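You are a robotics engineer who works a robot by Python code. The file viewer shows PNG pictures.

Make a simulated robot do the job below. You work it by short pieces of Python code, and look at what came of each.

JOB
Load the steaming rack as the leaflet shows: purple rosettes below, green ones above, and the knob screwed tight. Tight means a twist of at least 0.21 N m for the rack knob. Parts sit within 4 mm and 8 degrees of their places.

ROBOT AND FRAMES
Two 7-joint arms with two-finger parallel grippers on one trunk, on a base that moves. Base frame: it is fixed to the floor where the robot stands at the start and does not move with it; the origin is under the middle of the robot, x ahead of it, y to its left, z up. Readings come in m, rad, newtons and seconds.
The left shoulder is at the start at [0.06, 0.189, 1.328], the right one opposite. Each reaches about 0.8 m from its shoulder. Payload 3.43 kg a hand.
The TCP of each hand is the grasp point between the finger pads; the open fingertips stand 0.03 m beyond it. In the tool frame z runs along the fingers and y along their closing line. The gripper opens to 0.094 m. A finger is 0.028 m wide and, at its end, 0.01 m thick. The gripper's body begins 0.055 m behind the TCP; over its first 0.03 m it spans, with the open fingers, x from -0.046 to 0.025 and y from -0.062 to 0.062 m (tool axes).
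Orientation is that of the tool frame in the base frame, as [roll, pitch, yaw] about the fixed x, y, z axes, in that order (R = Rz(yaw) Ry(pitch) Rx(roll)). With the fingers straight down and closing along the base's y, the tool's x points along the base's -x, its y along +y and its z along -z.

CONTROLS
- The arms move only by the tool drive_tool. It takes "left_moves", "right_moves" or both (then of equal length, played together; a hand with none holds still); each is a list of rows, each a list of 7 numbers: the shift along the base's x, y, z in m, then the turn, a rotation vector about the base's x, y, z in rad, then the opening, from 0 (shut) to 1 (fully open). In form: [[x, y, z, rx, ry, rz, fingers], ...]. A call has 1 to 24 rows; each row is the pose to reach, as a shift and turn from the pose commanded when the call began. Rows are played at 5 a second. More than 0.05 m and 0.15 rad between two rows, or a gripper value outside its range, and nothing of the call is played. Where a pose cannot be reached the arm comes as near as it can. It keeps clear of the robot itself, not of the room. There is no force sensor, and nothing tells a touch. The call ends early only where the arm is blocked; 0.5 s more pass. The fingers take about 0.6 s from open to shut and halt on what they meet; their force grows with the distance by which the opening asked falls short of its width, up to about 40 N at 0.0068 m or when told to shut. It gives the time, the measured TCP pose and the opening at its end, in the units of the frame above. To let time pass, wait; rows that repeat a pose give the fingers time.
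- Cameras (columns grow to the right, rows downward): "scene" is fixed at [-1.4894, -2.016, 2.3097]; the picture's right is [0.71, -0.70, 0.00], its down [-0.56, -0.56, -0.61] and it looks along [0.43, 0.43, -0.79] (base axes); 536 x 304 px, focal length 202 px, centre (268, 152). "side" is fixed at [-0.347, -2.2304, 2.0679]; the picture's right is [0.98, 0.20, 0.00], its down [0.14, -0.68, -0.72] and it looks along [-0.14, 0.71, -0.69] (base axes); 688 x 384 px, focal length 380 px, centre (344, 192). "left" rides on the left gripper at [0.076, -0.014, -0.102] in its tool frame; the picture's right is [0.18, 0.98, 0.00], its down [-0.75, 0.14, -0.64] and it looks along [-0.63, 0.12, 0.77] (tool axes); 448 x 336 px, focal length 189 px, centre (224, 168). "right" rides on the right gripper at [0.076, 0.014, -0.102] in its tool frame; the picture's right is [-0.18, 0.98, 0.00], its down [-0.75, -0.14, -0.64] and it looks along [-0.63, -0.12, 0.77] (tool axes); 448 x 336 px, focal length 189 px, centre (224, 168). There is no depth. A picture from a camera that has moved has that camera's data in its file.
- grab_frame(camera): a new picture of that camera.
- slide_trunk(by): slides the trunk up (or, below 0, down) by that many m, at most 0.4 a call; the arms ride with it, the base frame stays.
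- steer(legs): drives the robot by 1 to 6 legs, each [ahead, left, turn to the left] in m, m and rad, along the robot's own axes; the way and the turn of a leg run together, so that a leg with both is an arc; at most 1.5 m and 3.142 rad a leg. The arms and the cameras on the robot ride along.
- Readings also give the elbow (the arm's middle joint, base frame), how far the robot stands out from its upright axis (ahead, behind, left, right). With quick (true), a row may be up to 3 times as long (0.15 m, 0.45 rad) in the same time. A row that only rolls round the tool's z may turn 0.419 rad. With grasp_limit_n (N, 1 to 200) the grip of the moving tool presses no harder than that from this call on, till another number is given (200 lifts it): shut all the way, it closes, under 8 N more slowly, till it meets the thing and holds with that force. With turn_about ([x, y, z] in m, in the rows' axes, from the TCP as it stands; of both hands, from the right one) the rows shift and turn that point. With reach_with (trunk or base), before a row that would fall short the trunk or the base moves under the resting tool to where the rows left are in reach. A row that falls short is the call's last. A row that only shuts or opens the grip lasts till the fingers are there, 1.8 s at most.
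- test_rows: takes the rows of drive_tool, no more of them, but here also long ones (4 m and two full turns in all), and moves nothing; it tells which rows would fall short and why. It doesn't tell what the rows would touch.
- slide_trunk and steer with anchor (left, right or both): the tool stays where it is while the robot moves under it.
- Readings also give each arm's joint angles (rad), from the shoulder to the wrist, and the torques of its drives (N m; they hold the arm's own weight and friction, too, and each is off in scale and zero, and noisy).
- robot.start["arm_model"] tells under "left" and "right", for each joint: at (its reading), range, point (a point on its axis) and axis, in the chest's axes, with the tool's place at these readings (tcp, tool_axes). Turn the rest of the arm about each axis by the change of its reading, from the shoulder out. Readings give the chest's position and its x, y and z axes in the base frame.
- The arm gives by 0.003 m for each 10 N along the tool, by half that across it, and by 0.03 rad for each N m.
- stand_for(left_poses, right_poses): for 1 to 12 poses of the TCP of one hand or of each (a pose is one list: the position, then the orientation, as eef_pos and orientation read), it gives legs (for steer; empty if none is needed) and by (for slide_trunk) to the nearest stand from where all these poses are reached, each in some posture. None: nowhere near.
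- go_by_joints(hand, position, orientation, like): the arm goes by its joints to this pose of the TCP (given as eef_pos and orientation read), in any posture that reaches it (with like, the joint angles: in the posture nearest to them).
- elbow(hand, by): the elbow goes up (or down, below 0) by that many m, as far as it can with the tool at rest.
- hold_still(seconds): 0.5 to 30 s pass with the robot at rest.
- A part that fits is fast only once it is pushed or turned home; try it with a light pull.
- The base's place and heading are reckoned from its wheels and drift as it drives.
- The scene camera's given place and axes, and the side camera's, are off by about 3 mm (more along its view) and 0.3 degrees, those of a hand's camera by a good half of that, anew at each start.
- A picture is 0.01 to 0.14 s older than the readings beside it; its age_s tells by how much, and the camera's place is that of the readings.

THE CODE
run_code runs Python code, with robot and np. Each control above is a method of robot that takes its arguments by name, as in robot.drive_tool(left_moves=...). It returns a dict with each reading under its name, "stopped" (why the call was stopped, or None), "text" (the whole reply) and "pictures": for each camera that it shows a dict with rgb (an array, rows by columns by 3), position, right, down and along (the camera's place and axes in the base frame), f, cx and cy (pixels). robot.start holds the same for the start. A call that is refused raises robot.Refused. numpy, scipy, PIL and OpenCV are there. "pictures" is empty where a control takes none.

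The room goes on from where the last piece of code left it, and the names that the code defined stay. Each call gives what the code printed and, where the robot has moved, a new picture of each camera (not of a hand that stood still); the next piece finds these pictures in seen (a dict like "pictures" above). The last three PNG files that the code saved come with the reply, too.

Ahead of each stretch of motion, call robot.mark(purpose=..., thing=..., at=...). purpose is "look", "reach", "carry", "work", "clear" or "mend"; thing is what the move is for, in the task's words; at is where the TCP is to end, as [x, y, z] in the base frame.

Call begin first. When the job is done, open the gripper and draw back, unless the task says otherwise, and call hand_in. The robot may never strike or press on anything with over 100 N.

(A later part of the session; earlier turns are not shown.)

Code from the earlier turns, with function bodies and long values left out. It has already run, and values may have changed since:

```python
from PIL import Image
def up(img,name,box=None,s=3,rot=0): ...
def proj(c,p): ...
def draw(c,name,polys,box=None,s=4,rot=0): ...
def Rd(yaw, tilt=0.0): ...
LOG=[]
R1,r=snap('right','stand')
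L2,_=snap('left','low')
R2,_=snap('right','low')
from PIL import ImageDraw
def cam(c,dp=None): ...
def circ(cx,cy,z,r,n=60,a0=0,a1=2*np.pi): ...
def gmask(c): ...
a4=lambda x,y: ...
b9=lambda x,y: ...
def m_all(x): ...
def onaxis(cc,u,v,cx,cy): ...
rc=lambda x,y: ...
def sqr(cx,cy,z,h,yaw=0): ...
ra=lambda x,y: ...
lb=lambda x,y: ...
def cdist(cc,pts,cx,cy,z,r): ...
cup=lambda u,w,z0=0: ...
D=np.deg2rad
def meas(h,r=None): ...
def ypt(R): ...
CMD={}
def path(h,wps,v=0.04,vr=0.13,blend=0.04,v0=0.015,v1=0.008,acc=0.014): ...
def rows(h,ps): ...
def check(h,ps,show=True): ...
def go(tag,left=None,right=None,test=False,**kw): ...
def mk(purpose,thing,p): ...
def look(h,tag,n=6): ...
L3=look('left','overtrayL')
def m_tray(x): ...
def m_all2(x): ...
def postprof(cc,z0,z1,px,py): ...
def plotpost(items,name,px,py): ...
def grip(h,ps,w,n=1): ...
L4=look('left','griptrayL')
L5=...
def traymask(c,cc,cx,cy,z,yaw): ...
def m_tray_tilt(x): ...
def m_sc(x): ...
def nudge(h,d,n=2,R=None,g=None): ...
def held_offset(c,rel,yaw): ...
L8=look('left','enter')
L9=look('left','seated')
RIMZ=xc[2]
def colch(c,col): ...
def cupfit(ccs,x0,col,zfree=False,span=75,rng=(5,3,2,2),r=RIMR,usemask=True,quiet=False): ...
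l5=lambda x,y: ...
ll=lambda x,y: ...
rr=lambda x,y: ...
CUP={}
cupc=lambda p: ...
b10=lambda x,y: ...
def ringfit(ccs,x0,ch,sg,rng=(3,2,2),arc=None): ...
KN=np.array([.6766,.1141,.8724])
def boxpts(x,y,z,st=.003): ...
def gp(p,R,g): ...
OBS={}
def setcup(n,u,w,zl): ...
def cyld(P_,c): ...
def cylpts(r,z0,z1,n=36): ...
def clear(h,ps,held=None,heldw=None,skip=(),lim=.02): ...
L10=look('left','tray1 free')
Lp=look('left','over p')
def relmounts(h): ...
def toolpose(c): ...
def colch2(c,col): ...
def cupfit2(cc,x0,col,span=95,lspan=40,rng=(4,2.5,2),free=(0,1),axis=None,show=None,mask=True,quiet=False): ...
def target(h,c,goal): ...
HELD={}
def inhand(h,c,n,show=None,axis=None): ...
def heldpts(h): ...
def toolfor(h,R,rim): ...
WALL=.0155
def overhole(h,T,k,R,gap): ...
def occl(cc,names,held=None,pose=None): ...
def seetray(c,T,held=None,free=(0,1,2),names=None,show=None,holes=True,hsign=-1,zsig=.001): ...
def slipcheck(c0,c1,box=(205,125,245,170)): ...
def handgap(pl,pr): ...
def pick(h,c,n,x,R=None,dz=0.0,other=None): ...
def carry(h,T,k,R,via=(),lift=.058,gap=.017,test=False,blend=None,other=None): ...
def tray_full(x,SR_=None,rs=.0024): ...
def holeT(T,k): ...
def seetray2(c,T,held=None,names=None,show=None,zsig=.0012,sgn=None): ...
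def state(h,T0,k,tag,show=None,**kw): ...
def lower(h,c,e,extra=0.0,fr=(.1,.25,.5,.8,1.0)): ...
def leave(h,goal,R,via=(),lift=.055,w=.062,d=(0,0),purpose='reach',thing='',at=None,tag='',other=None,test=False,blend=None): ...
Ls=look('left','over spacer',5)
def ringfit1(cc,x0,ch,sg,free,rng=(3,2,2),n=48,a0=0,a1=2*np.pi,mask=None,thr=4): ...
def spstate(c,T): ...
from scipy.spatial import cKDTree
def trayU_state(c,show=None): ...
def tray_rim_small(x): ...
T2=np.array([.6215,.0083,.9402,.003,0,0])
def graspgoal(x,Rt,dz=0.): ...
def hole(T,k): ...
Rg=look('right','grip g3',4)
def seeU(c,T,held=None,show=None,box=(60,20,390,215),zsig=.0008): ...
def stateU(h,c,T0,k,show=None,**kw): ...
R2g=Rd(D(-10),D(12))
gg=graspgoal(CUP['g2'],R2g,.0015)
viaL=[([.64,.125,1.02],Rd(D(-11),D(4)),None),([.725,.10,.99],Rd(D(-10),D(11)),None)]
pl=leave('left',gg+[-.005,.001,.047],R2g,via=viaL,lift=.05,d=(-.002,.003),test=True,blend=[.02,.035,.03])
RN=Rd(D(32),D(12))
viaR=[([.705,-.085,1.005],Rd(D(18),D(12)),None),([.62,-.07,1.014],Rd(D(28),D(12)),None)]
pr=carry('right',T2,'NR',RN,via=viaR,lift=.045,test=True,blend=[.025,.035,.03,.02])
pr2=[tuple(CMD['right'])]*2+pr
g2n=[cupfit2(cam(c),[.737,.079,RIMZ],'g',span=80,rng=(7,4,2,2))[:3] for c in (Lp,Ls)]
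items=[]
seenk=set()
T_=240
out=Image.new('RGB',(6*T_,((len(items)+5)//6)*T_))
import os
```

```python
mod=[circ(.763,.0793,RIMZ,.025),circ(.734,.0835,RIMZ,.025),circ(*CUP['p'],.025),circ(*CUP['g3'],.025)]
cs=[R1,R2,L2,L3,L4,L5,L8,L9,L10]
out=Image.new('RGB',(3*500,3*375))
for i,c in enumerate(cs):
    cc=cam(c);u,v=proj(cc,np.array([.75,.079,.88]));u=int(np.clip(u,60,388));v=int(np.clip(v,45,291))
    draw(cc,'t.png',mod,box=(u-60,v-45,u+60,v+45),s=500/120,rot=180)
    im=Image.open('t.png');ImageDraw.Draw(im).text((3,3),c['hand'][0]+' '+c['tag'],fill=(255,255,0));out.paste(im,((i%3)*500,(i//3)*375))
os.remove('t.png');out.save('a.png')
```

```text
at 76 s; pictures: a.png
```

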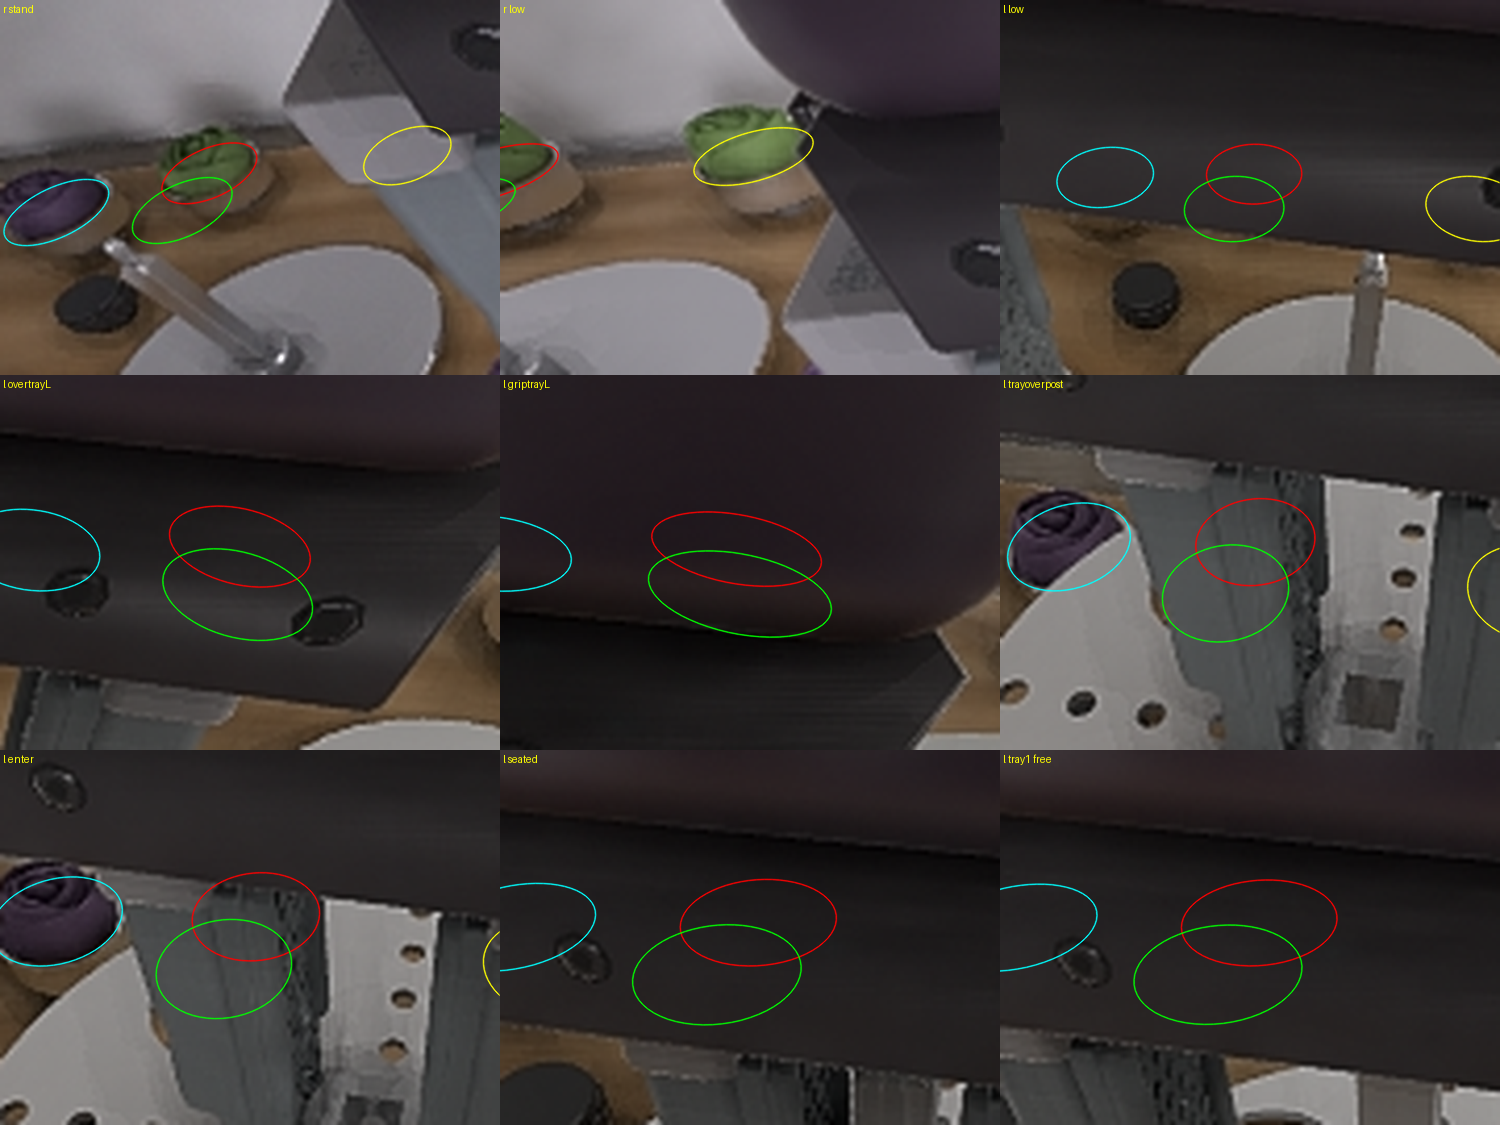

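```python
CUP['g2']=np.array([.734,.0835,RIMZ]);setcup('g2',*CUP['g2'][:2],.8616)
R2g=Rd(D(-14),D(8));gg=graspgoal(CUP['g2'],R2g,.001);print(gg)
viaL=[([.60,.125,1.022],Rd(D(-13),D(2)),None),([.695,.125,.995],Rd(D(-14),D(7)),None)]
pl=leave('left',gg+[-.002,.002,.05],R2g,via=viaL,lift=.05,d=(-.003,.004),test=True,blend=[.02,.035,.03])
viaR=[([.71,-.105,1.0],Rd(D(16),D(12)),None),([.62,-.085,1.014],Rd(D(28),D(12)),None)]
p0=CMD['right'][0];g=overhole('right',T2,'NR',RN,.017)
pr=path('right',[(p0+[0,-.012,.04],None,None)]+viaR+[(g+[0,0,.02],RN,None),(g,None,None)],blend=[.025,.035,.03,.02],v0=.008,v1=.006,acc=.008)
clear('right',pr,heldpts('right'),.049);check('right',pr)
handgap(pl,pr)
sv=CMD['left'];CMD['left']=list(pl[-1]);clear('left',path('left',[(gg,None,None)]));CMD['left']=sv
```

```text
[0.7308 0.0843 0.8983]
left gaps mm(row): trayU 4(10), uNL 5(1), hub1 19(1)
left 10 rows; wall shelf clearance 0.070; ik err 0.00 q end [-0.19  0.86  0.25  1.27  0.01  0.62 -0.06]
right gaps mm(row): held-board 3(1), held-trayU 6(12), trayU 9(1), board 16(1), held-hub1 18(12), uNL 19(12)
right 12 rows; wall shelf clearance 0.073; ik err 0.00 q end [-0.4   0.32  0.5   1.83  0.12  0.28 -0.28]
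hand to hand [0.03, 0.042, 0.042, 0.059, 0.08, 0.07, 0.071, 0.059, 0.061, 0.059, 0.057, 0.058]
left gaps mm(row): trayU -2(3), g2 6(3), tray1 12(4), board 15(4)
at 76 s; pictures: none, as the robot has not moved
```

```python
def gaps_at(p,R,w,skip=()):
    P_=gp(p,R,w/.094);ds={n:min(cyld(P_,c) for c in cs) for n,cs in OBS.items() if n not in skip}
    n=min(ds,key=ds.get);return '%s %.0f'%(n,ds[n]*1e3)
for t in (0,4,8):
    print('tilt',t,[(y,gaps_at(graspgoal(CUP['g2'],Rd(D(y),D(t)),.001),Rd(D(y),D(t)),.062,('g2','board'))) for y in (-5,5,15,25,35)])
setcup('uNR',*hole(T2,'NR'));setcup('uFR',*hole(T2,'FR'))
print('knob',[(y,gaps_at(np.array([KN[0],KN[1],.891]),Rd(D(y)),.044,('g2','board','knob'))) for y in (20,35,50,62,75,90)])
del OBS['uNR'],OBS['uFR']
```

```text
tilt 0 [(-5, 'trayU 12'), (5, 'trayU 16'), (15, 'knob 18'), (25, 'knob 12'), (35, 'knob 7')]
tilt 4 [(-5, 'trayU 7'), (5, 'trayU 12'), (15, 'trayU 17'), (25, 'knob 12'), (35, 'knob 8')]
tilt 8 [(-5, 'trayU 3'), (5, 'trayU 9'), (15, 'hub1 9'), (25, 'hub1 11'), (35, 'knob 7')]
knob [(20, 'uNL -5'), (35, 'uNL -0'), (50, 'uNL -4'), (62, 'uNL 1'), (75, 'trayU 8'), (90, 'trayU 6')]
at 76 s; pictures: none, as the robot has not moved
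```

```python
R2g=Rd(D(6),D(4));gg=graspgoal(CUP['g2'],R2g,.0005);print(gg)
viaL=[([.60,.125,1.022],Rd(D(-8),D(1)),None),([.70,.125,.995],Rd(D(3),D(4)),None)]
kw=dict(via=viaL,lift=.05,d=(-.003,.004),blend=[.02,.035,.03])
pl=leave('left',gg+[0,.003,.05],R2g,test=True,**kw)
handgap(pl,pr)
n=max(len(pl),len(pr));a=pl+[pl[-1]]*(n-len(pl));b=pr+[pr[-1]]*(n-len(pr))
assert min(cKDTree(gp(*x)[::7]).query(gp(*y)[::7])[0].min() for x,y in zip(a,b))>.022
r=leave('left',gg+[0,.003,.05],R2g,purpose='carry',thing='green rosettes',at=overhole('right',T2,'NR',RN,0),tag='g3 over NR',other=dict(right=pr),**kw)
Lh=look('left','over g2',4);c0=look('right','g3 over NR',4)
T,e=stateU('right',c0,T2,'NR','a.png',box=(130,40,370,205));slipcheck(Rg,c0,box=(205,135,245,170))
p,R=toolpose(c0);rim=p+R@HELD['right']['rim']
draw(cam(c0),'b.png',[circ(*rim,.025),circ(*(rim-[0,0,WALL]),.0243),circ(*holeT(T,'NR'),.02)],box=(180,85,270,175),s=11,rot=180)
up(Lh['rgb'],'c.png',box=(60,0,390,200),s=4,rot=180)
```

```text
[0.7323 0.0833 0.8979]
left gaps mm(row): uNL 5(1), trayU 8(1), hub1 19(1)
left 10 rows; wall shelf clearance 0.065; ik err 0.00 q end [-0.2   0.93  0.21  1.19 -0.03  0.75  0.33]
hand to hand [0.03, 0.043, 0.039, 0.06, 0.081, 0.077, 0.061, 0.06, 0.046, 0.049, 0.051, 0.05]
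left gaps mm(row): uNL 5(1), trayU 8(1), hub1 19(1)
left 10 rows; wall shelf clearance 0.065; ik err 0.00 q end [-0.2   0.93  0.21  1.19 -0.03  0.75  0.33]
open left t 76.4 at [0.5833 0.045  0.9751] err mm [ 0.3 -1.2  0.1] ypt [-12.     0.11  -0.03] w 0.0606 chest z 1.1819
g3 over NR left t 79.3 at [0.7329 0.086  0.9481] err mm [ 0.6 -0.3  0.2] ypt [5.99 3.78 0.09] w 0.0615 chest z 1.1819
g3 over NR right t 79.3 at [ 0.5769 -0.0338  0.9936] err mm [-0.6 -0.2  0.9] ypt [32.07 11.86 -0.32] w 0.0487 chest z 1.1819
over g2 left camera says tool at [0.7329 0.0868 0.9477] [5.95 3.83 0.1 ]
g3 over NR right camera says tool at [ 0.5767 -0.0334  0.9945] [32.08 11.93 -0.27]
  trayU [0.6219 0.0086 0.9409] yaw,tilts deg [ 0.19 -0.54 -0.1 ]
  cup - seat mm [-1.2 -0.2 17.8]
  in-hand shift px [0.01 0.36] corr 0.91
at 79 s; pictures: scene, right, left, side, a.png, b.png, c.png
```

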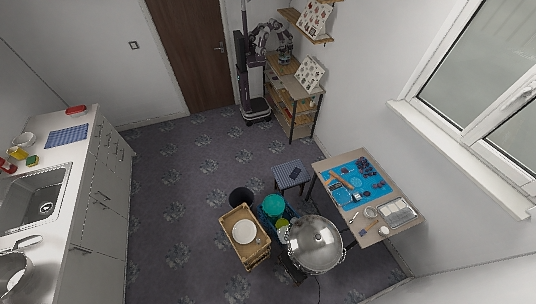

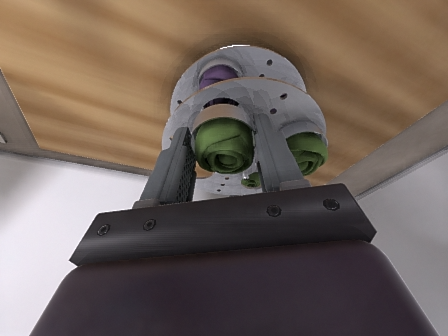

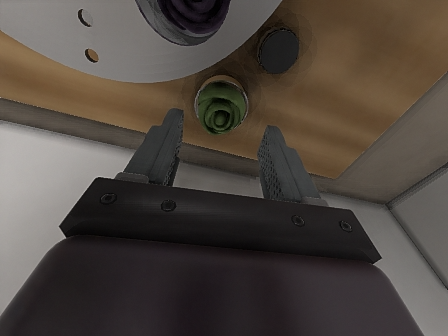

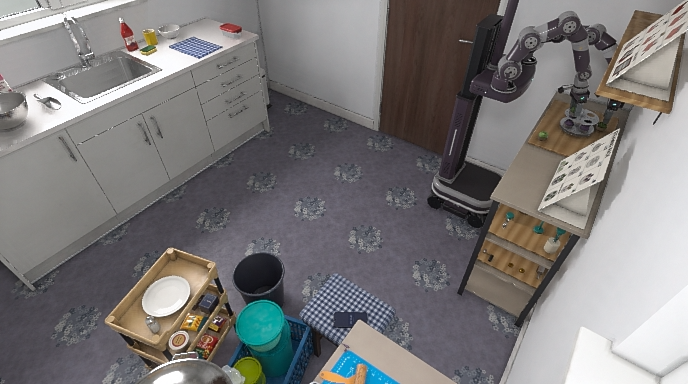

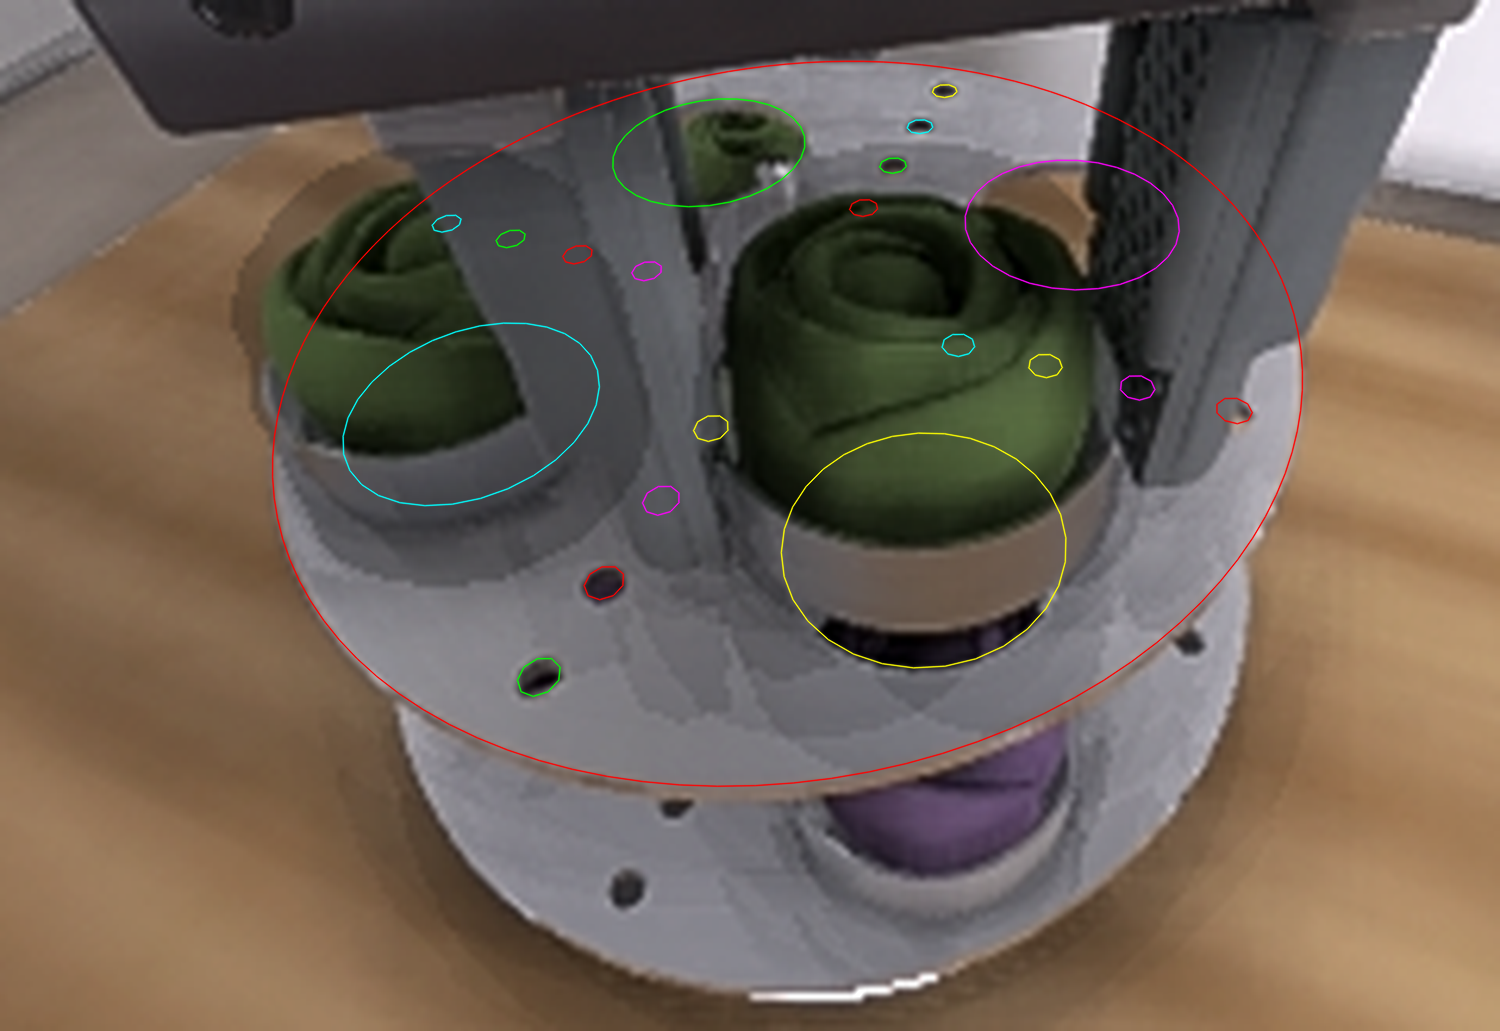

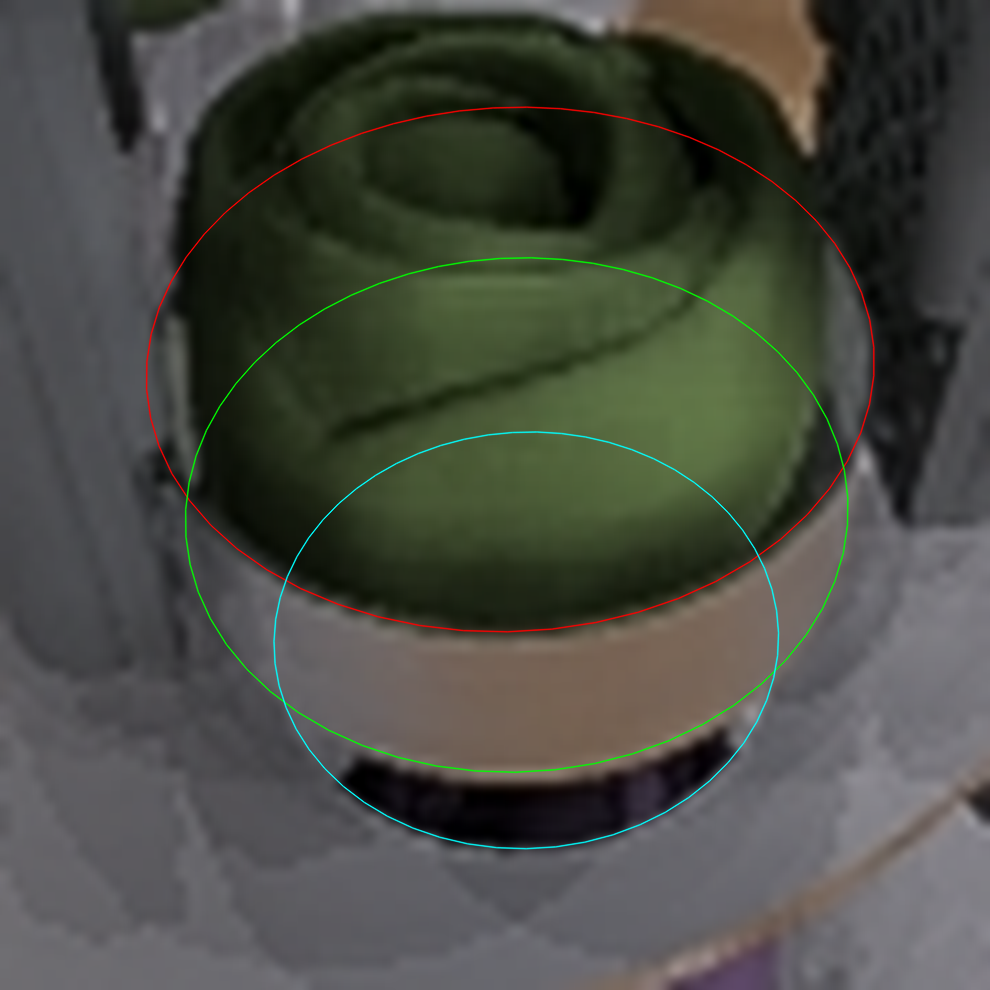

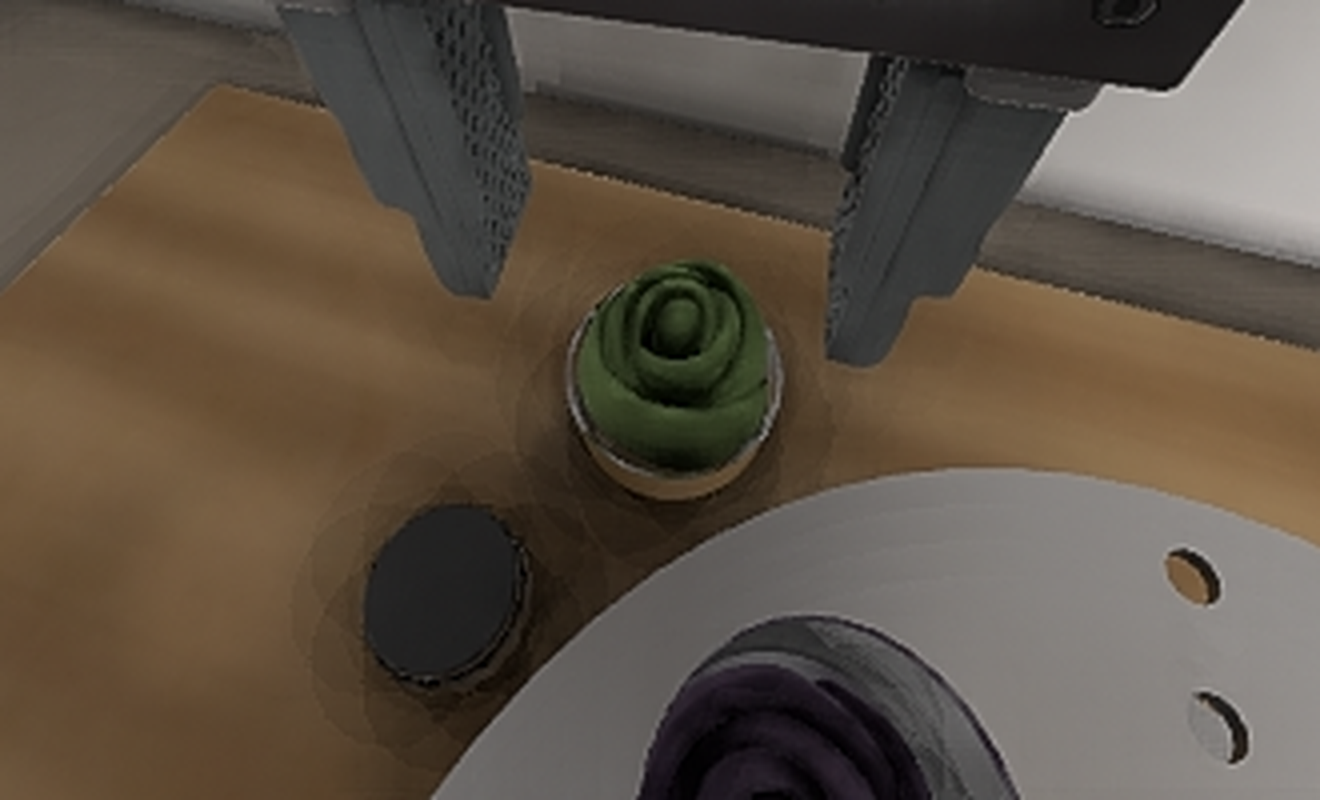

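```python
HELD['right']['rim'][0]=-.0012
p,R=toolpose(c0);e=p+R@HELD['right']['rim']-holeT(T,'NR')-[0,0,WALL];print(e*1e3)
x=cupfit2(cam(Lh),CUP['g2'],'g',show='a.png');CUP['g2']=x[:3];setcup('g2',*x[:2],.8616)
pr=lower('right',c0,e,.0003,fr=(.15,.42,.75,1.0));b1=clear('right',pr,None,.049)
pl=path('left',[(target('left',Lh,graspgoal(x,R2g,.0005)),None,None)],v0=.012,v1=.006,acc=.008);b2=clear('left',pl);check('left',pl);handgap(pl,pr)
assert min(v for v,_ in b2.values())>.003 and min(v for v,_ in b1.values())>.001
r=go('g3 seat, grip g2',left=grip('left',pl,0),right=pr,grasp_limit_n=12)
c1=look('right','g3 seat',4);T,e=stateU('right',c1,T,'NR');slipcheck(c0,c1)
Lg=look('left','grip g2',4);up(Lg['rgb'],'b.png',box=(130,60,320,215),s=6,rot=180)
```

```text
[-1.7399 -0.5119 17.7049]
  cup [0.7339 0.0845 0.8779 0.0253 0.0152 0.0243] n 61 25 rms 0.49 mean rim -0.00 low -0.08
right gaps mm(row): trayU 2(4), uNL 16(3)
left gaps mm(row): g2 6(4), trayU 11(4), board 15(4)
left 4 rows; wall shelf clearance 0.092; ik err 0.00 q end [-0.21  1.03  0.24  1.12 -0.04  0.68  0.34]
hand to hand [0.049, 0.047, 0.048, 0.048]
g3 seat, grip g2 left t 81.7 at [0.7312 0.0821 0.8979] err mm [-0.4 -1.7 -0.3] ypt [ 5.93  3.9  -0.15] w 0.0486 chest z 1.1819
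g3 seat, grip g2 right t 81.7 at [ 0.5767 -0.0327  0.9767] err mm [-2.   0.3  1.7] ypt [32.07 11.97 -0.32] w 0.0487 chest z 1.1819
g3 seat right camera says tool at [ 0.5769 -0.0322  0.977 ] [32.09 12.03 -0.26]
  trayU [0.6218 0.0094 0.9408] yaw,tilts deg [-0.61 -0.68 -0.29]
  cup - seat mm [-0.9 -0.6  0.3]
  in-hand shift px [-0.06 -0.04] corr 1.00
grip g2 left camera says tool at [0.7311 0.0833 0.8982] [ 5.97  3.92 -0.11]
at 82 s; pictures: scene, right, left, side, a.png, b.png
```

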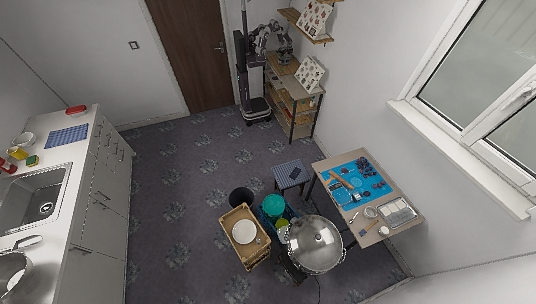

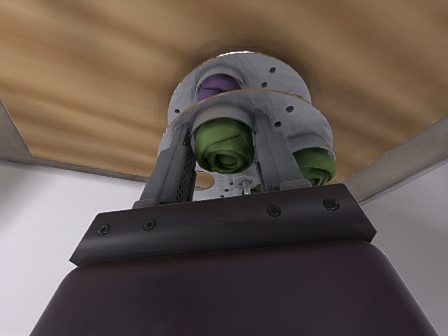

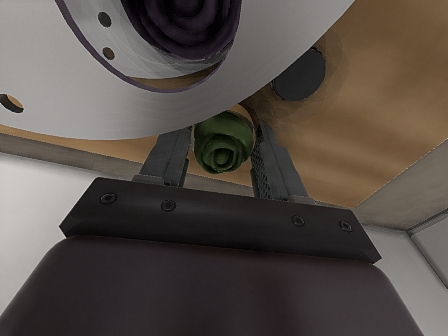

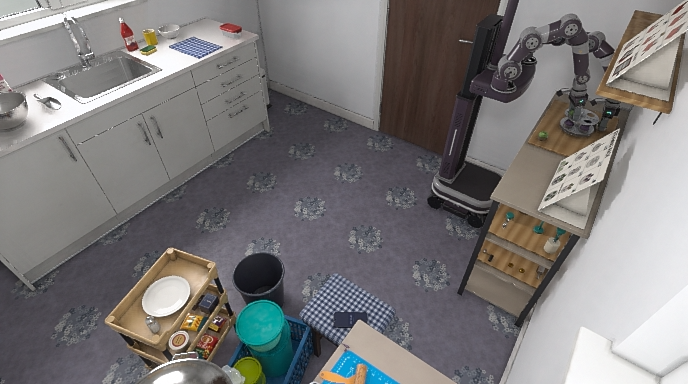

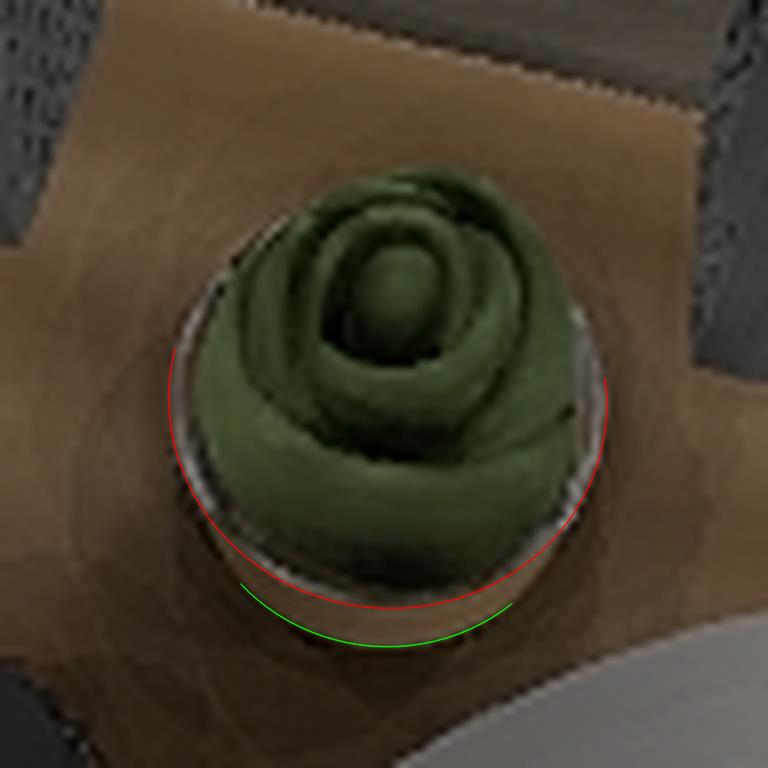

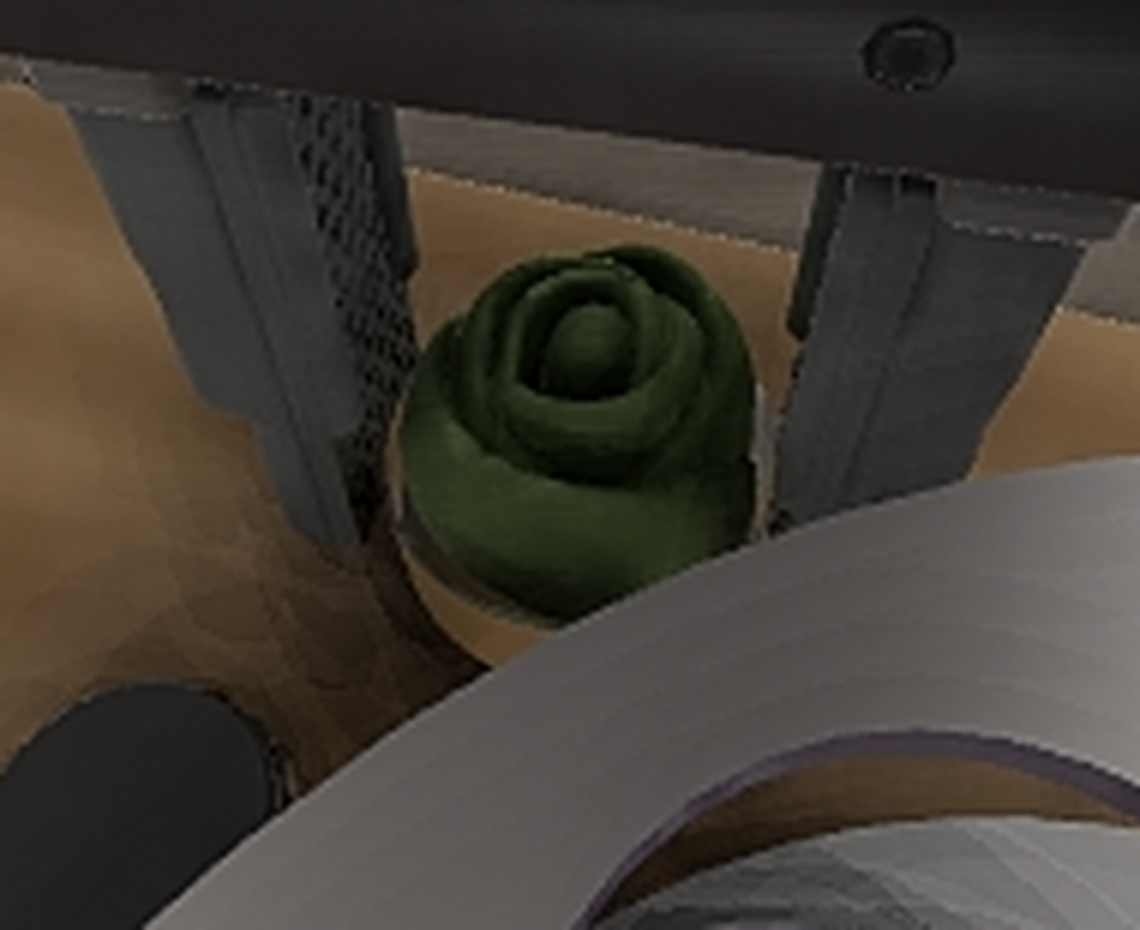

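```python
setcup('uNR',*hole(T2,'NR'))
pg,Rg_=toolpose(Lg);rim=Rg_.T@(CUP['g2']-pg);print(rim*1e3);rim[1]=.0003
HELD['left']=dict(name='g2',rim=rim,R=Rg_.T.copy());del OBS['g2']
RF=Rd(D(-22),D(4));g=overhole('left',T2,'FR',RF,.017);p0=CMD['left'][0]
pl=path('left',[(p0+[-.004,.008,.04],None,None),([.70,.11,1.0],Rd(D(0),D(9)),None),([.672,.03,1.004],Rd(D(-15),D(8)),None),(g+[.002,0,.011],RF,None),(g,None,None)],blend=[.02,.025,.03,.012],v0=.01,v1=.006,acc=.01)
clear('left',pl,heldpts('left'),.049);check('left',pl)
RG=Rd(D(18),D(8));gg=graspgoal(CUP['gF'],RG,.001)
kwR=dict(via=[([.53,-.12,1.01],Rd(D(25),D(10)),None)],lift=.047,d=(-.004,-.004),blend=[.02,.04])
pr=leave('right',gg+[0,0,.05],RG,test=True,**kwR);handgap(pl,pr)
n=max(len(pl),len(pr));print(robot.test_rows(left_moves=rows('left',pl+[pl[-1]]*(n-len(pl))),right_moves=rows('right',pr+[pr[-1]]*(n-len(pr))))['text'])
```

```text
[-1.4995  0.9742 20.4368]
left gaps mm(row): held-board 2(1), held-trayU 6(10), trayU 14(1), held-hub1 16(8), board 18(1)
left 10 rows; wall shelf clearance 0.070; ik err 0.00 q end [-0.46  0.72  0.26  1.36 -0.01  0.73  0.09]
right gaps mm(row): trayU 5(1), uNR 6(1), uNL 12(1)
right 9 rows; wall shelf clearance 0.140; ik err 0.00 q end [ 0.08 -0.03  0.98  1.94  0.43  0.13 -0.82]
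hand to hand [0.051, 0.057, 0.076, 0.104, 0.114, 0.111, 0.109, 0.106, 0.101, 0.1]
every row is in reach
at 82 s; pictures: scene, side
```

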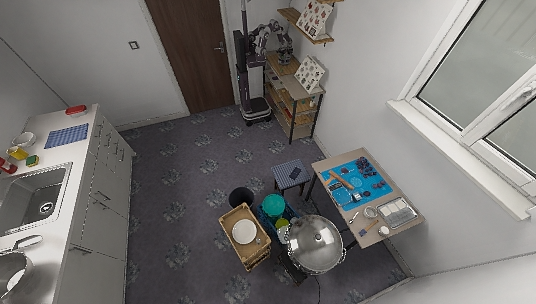

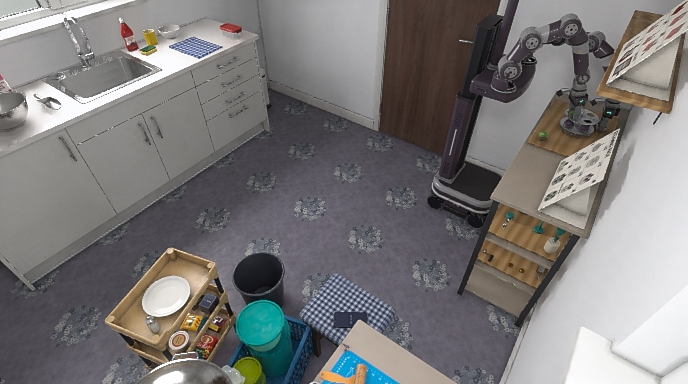

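```python
RG=Rd(D(0),D(8));gg=graspgoal(CUP['gF'],RG,.001)
kwR=dict(via=[([.53,-.12,1.01],Rd(D(16),D(10)),None)],lift=.047,d=(-.004,-.004),blend=[.02,.04])
pr=leave('right',gg+[0,0,.05],RG,test=True,**kwR);handgap(pl,pr)
r=leave('right',gg+[0,0,.05],RG,purpose='carry',thing='green rosettes',at=overhole('left',T2,'FR',RF,0),tag='g2 over FR',other=dict(left=pl),**kwR)
Rh=look('right','over gF',4);c0=look('left','g2 over FR',4)
T,e=stateU('left',c0,T2,'FR','a.png',box=(110,0,390,205));slipcheck(Lg,c0,box=(205,135,245,170))
p,R=toolpose(c0);rim=p+R@HELD['left']['rim']
draw(cam(c0),'b.png',[circ(*rim,.025),circ(*(rim-[0,0,WALL]),.0243),circ(*holeT(T,'FR'),.02)],box=(180,85,270,175),s=11,rot=180)
xF=cupfit2(cam(Rh),CUP['gF'],'g',show='c.png');print(xF[:3]-CUP['gF'])
```

```text
right gaps mm(row): trayU 5(1), uNR 6(1), uNL 12(1)
right 9 rows; wall shelf clearance 0.140; ik err 0.00 q end [ 0.04  0.09  0.81  2.06  0.18  0.04 -0.22]
hand to hand [0.051, 0.057, 0.073, 0.099, 0.108, 0.099, 0.096, 0.091, 0.085, 0.084]
right gaps mm(row): trayU 5(1), uNR 6(1), uNL 12(1)
right 9 rows; wall shelf clearance 0.140; ik err 0.00 q end [ 0.04  0.09  0.81  2.06  0.18  0.04 -0.22]
open right t 82.3 at [ 0.5764 -0.0332  0.9768] err mm [-2.3 -0.3  1.8] ypt [32.07 11.86 -0.21] w 0.0607 chest z 1.1819
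g2 over FR left t 84.7 at [ 0.6548 -0.0302  0.9933] err mm [-2.7 -0.7  0.3] ypt [-21.69   3.78   0.03] w 0.0486 chest z 1.1873
g2 over FR right t 84.7 at [ 0.4917 -0.1995  0.9489] err mm [ 0.5 -0.5  0.6] ypt [-0.03  7.91  0.09] w 0.0615 chest z 1.1873
over gF right camera says tool at [ 0.4918 -0.1998  0.9492] [-0.12  7.97  0.08]
g2 over FR left camera says tool at [ 0.6551 -0.0295  0.9929] [-21.65   3.88  -0.01]
  trayU [0.6208 0.0079 0.9396] yaw,tilts deg [-0.34  0.12 -0.88]
  cup - seat mm [-1.5  0.8 17. ]
  in-hand shift px [-0.13 -0.22] corr 0.90
  cup [ 0.4982 -0.1993  0.8779  0.0253  0.0152  0.0243] n 61 25 rms 0.33 mean rim -0.18 low 0.07
[ 0.0037 -0.0003  0.    ]
at 85 s; pictures: scene, right, left, side, a.png, b.png, c.png
```

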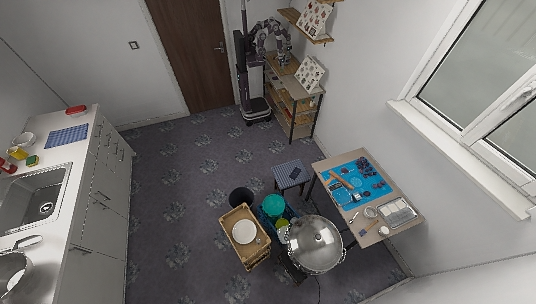

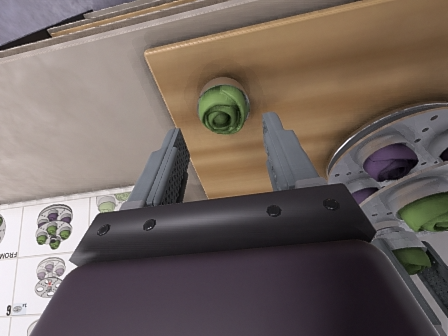

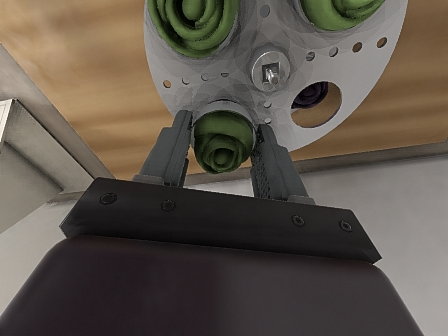

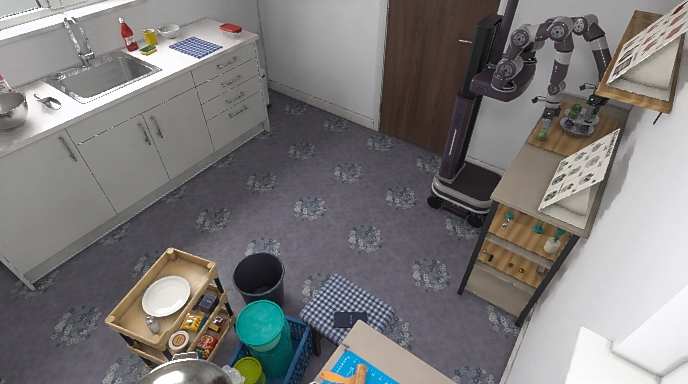

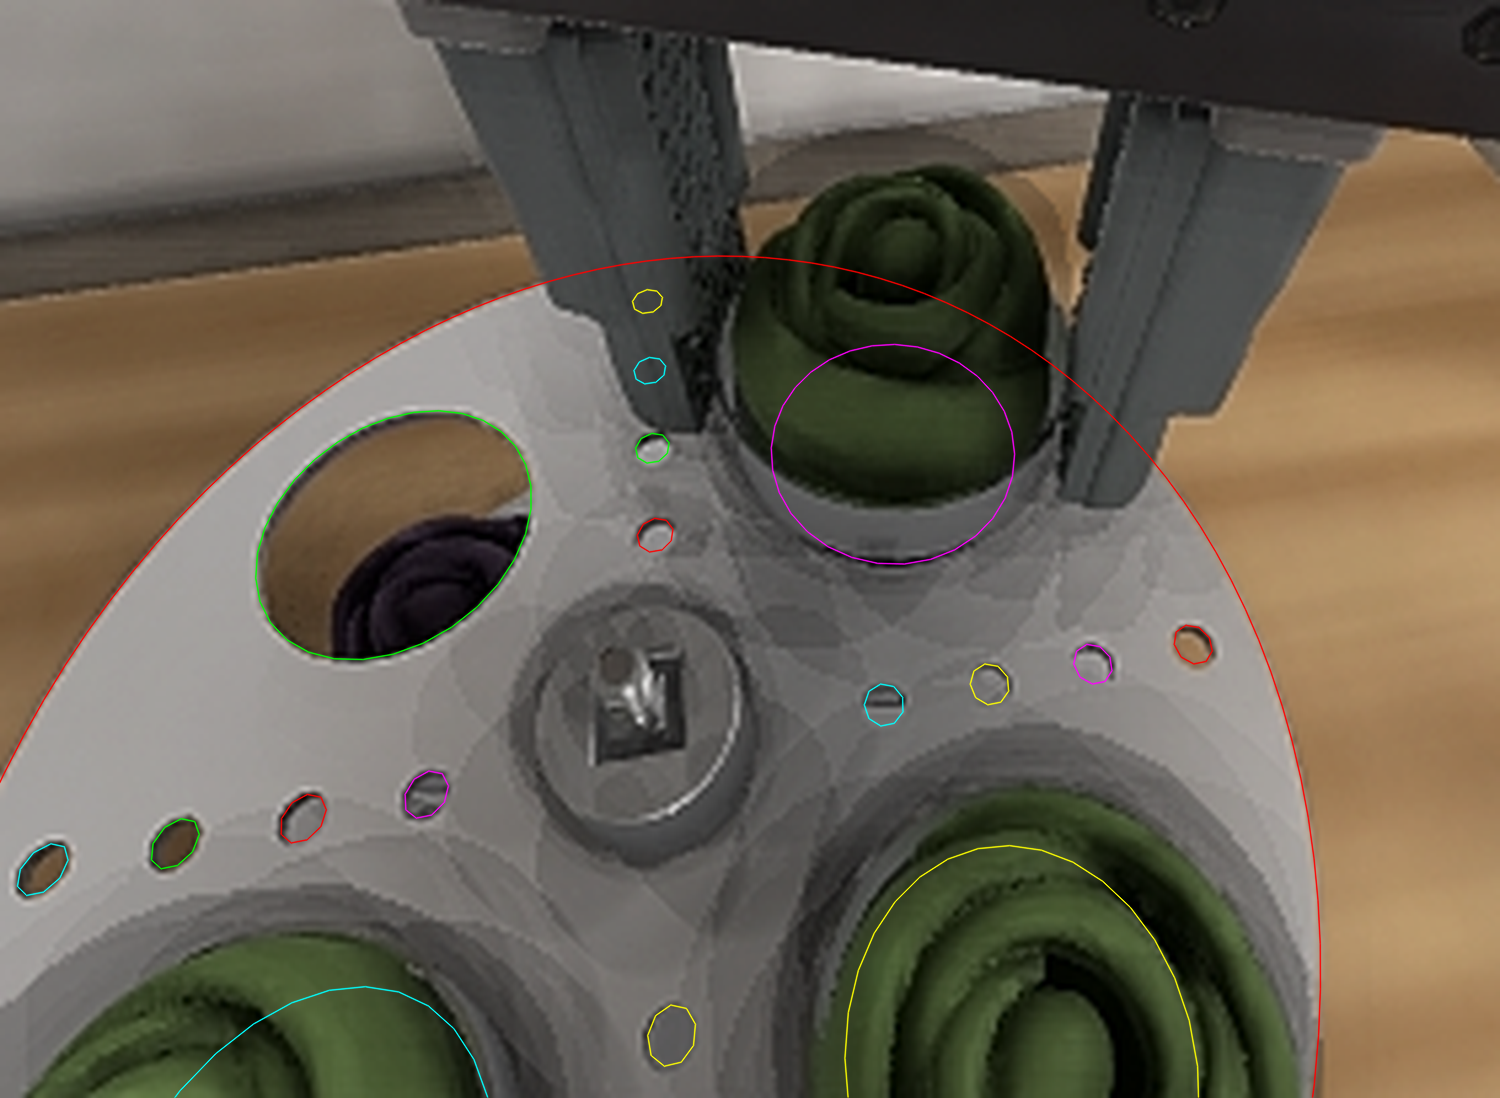

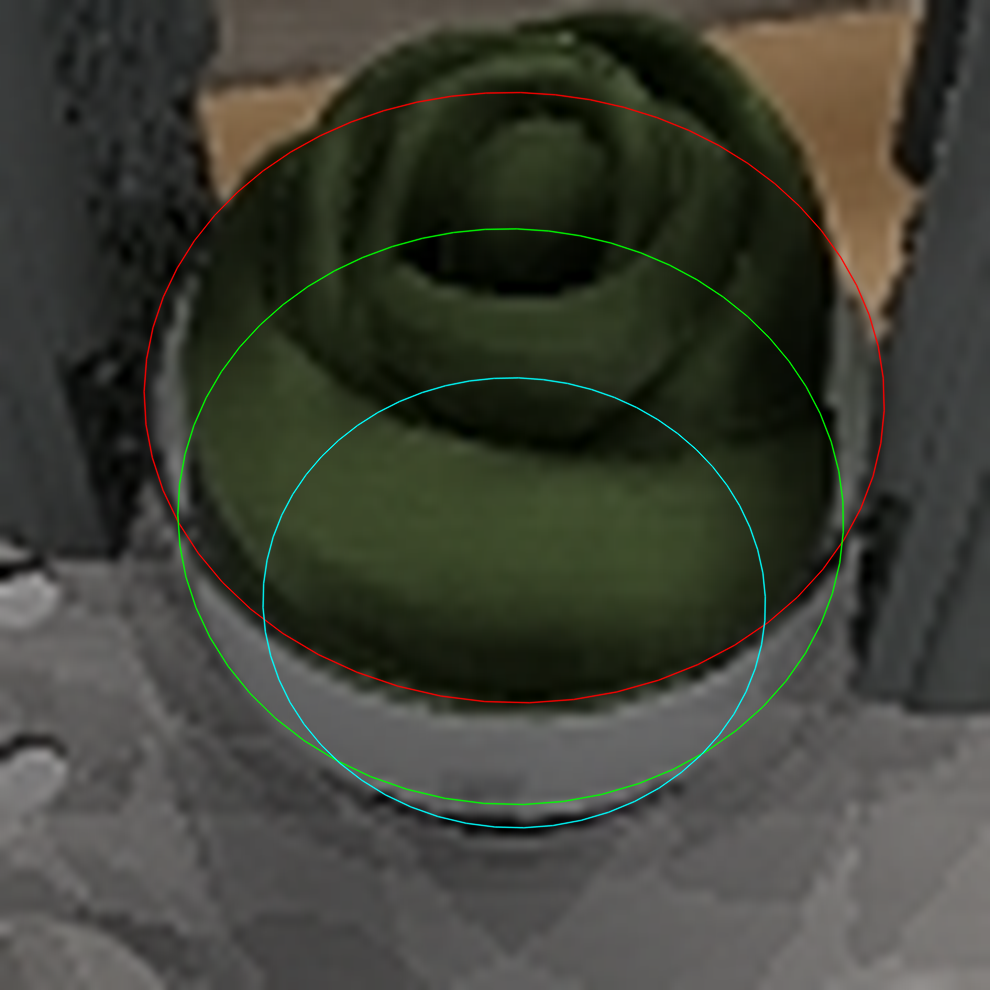

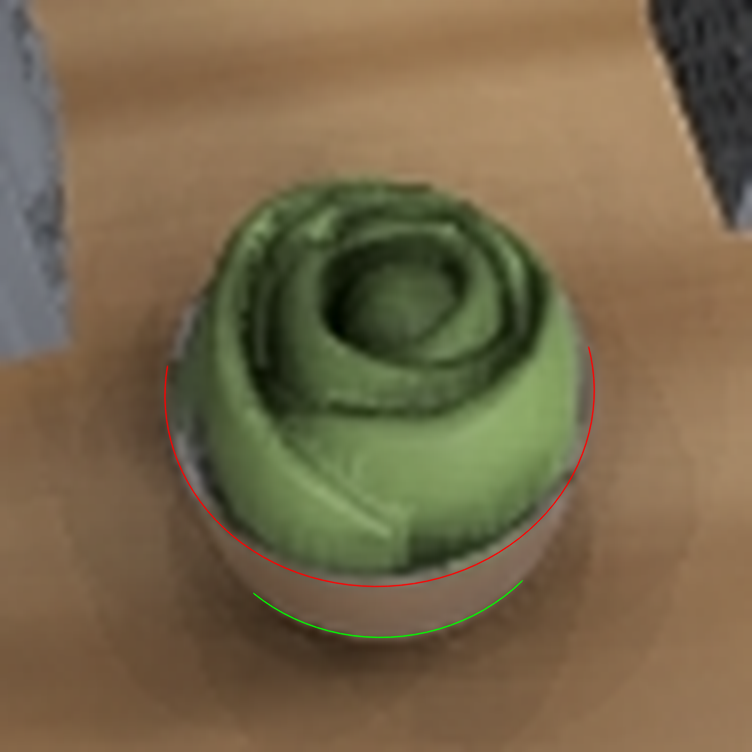

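```python
HELD['left']['rim'][0]+=.0007
p,R=toolpose(c0);e=p+R@HELD['left']['rim']-holeT(T,'FR')-[0,0,WALL];print(e*1e3)
CUP['gF']=xF[:3];setcup('gF',*xF[:2],.8616)
pl=lower('left',c0,e,.0003,fr=(.1,.25,.5,.8,1.0));b1=clear('left',pl,None,.049)
pr=path('right',[(target('right',Rh,graspgoal(xF,RG,.001)),None,None)],v0=.012,v1=.006,acc=.008);b2=clear('right',pr);handgap(pl,pr)
assert min(v for v,_ in b2.values())>.003 and min(v for v,_ in b1.values())>.001
r=go('g2 seat, grip gF',left=pl,right=grip('right',pr,0),grasp_limit_n=12)
c1=look('left','g2 seat',4);T,e=stateU('left',c1,T,'FR');slipcheck(c0,c1)
Rg=look('right','grip gF',4);del OBS['gF'];inhand('right',Rg,'gF','b.png');HELD['right']['rim'][1]=-.0003
# the knob, from the closest pictures so far
cs=[c for c in LOG if c['tag'] in ('over g2','pA seat','grip spacer') and c['hand']==('right' if c['tag']=='pA seat' else 'left')]
out=Image.new('RGB',(1500,500))
for i,tg in enumerate(('over g2','pA seat','grip spacer')):
    c=[c for c in cs if c['tag']==tg][-1];cc=cam(c);u,v=proj(cc,KN-[0,0,.006]).astype(int);cc['rgb']=np.clip(255*(cc['rgb']/255.)**.6*1.15,0,255).astype(np.uint8)
    draw(cc,'t.png',[circ(*KN,.015)],box=(u-38,v-38,u+38,v+38),s=500/76,rot=180);out.paste(Image.open('t.png'),(i*500,0))
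os.remove('t.png');out.save('c.png')
```

```text
[-2.1208  1.0847 16.9164]
left gaps mm(row): trayU 4(5)
right gaps mm(row): gF 5(4), board 14(4)
hand to hand [0.083, 0.085, 0.086, 0.085, 0.086]
g2 seat, grip gF left t 86.6 at [ 0.6581 -0.0323  0.976 ] err mm [-0.1 -1.7  0.3] ypt [-21.69   3.78   0.03] w 0.0486 chest z 1.1873
g2 seat, grip gF right t 86.6 at [ 0.4929 -0.1992  0.8988] err mm [-1.2 -0.8  1.4] ypt [-0.03  7.91  0.09] w 0.0487 chest z 1.1873
g2 seat left camera says tool at [ 0.6581 -0.0316  0.9761] [-21.71   3.89   0.05]
  trayU [0.6217 0.0069 0.9397] yaw,tilts deg [-0.49  0.67  1.09]
  cup - seat mm [0.1 0.1 1.8]
  in-hand shift px [-0.22  0.37] corr 0.95
grip gF right camera says tool at [ 0.4929 -0.199   0.899 ] [-0.07  7.89  0.06]
  cup [ 0.498  -0.1999  0.8779  0.0253  0.0152  0.0243] n 59 25 rms 0.44 mean rim -0.18 low 0.42
right rim in tool frame mm [-2.178  -0.9182 21.5698]
at 87 s; pictures: scene, right, left, side, b.png, c.png
```

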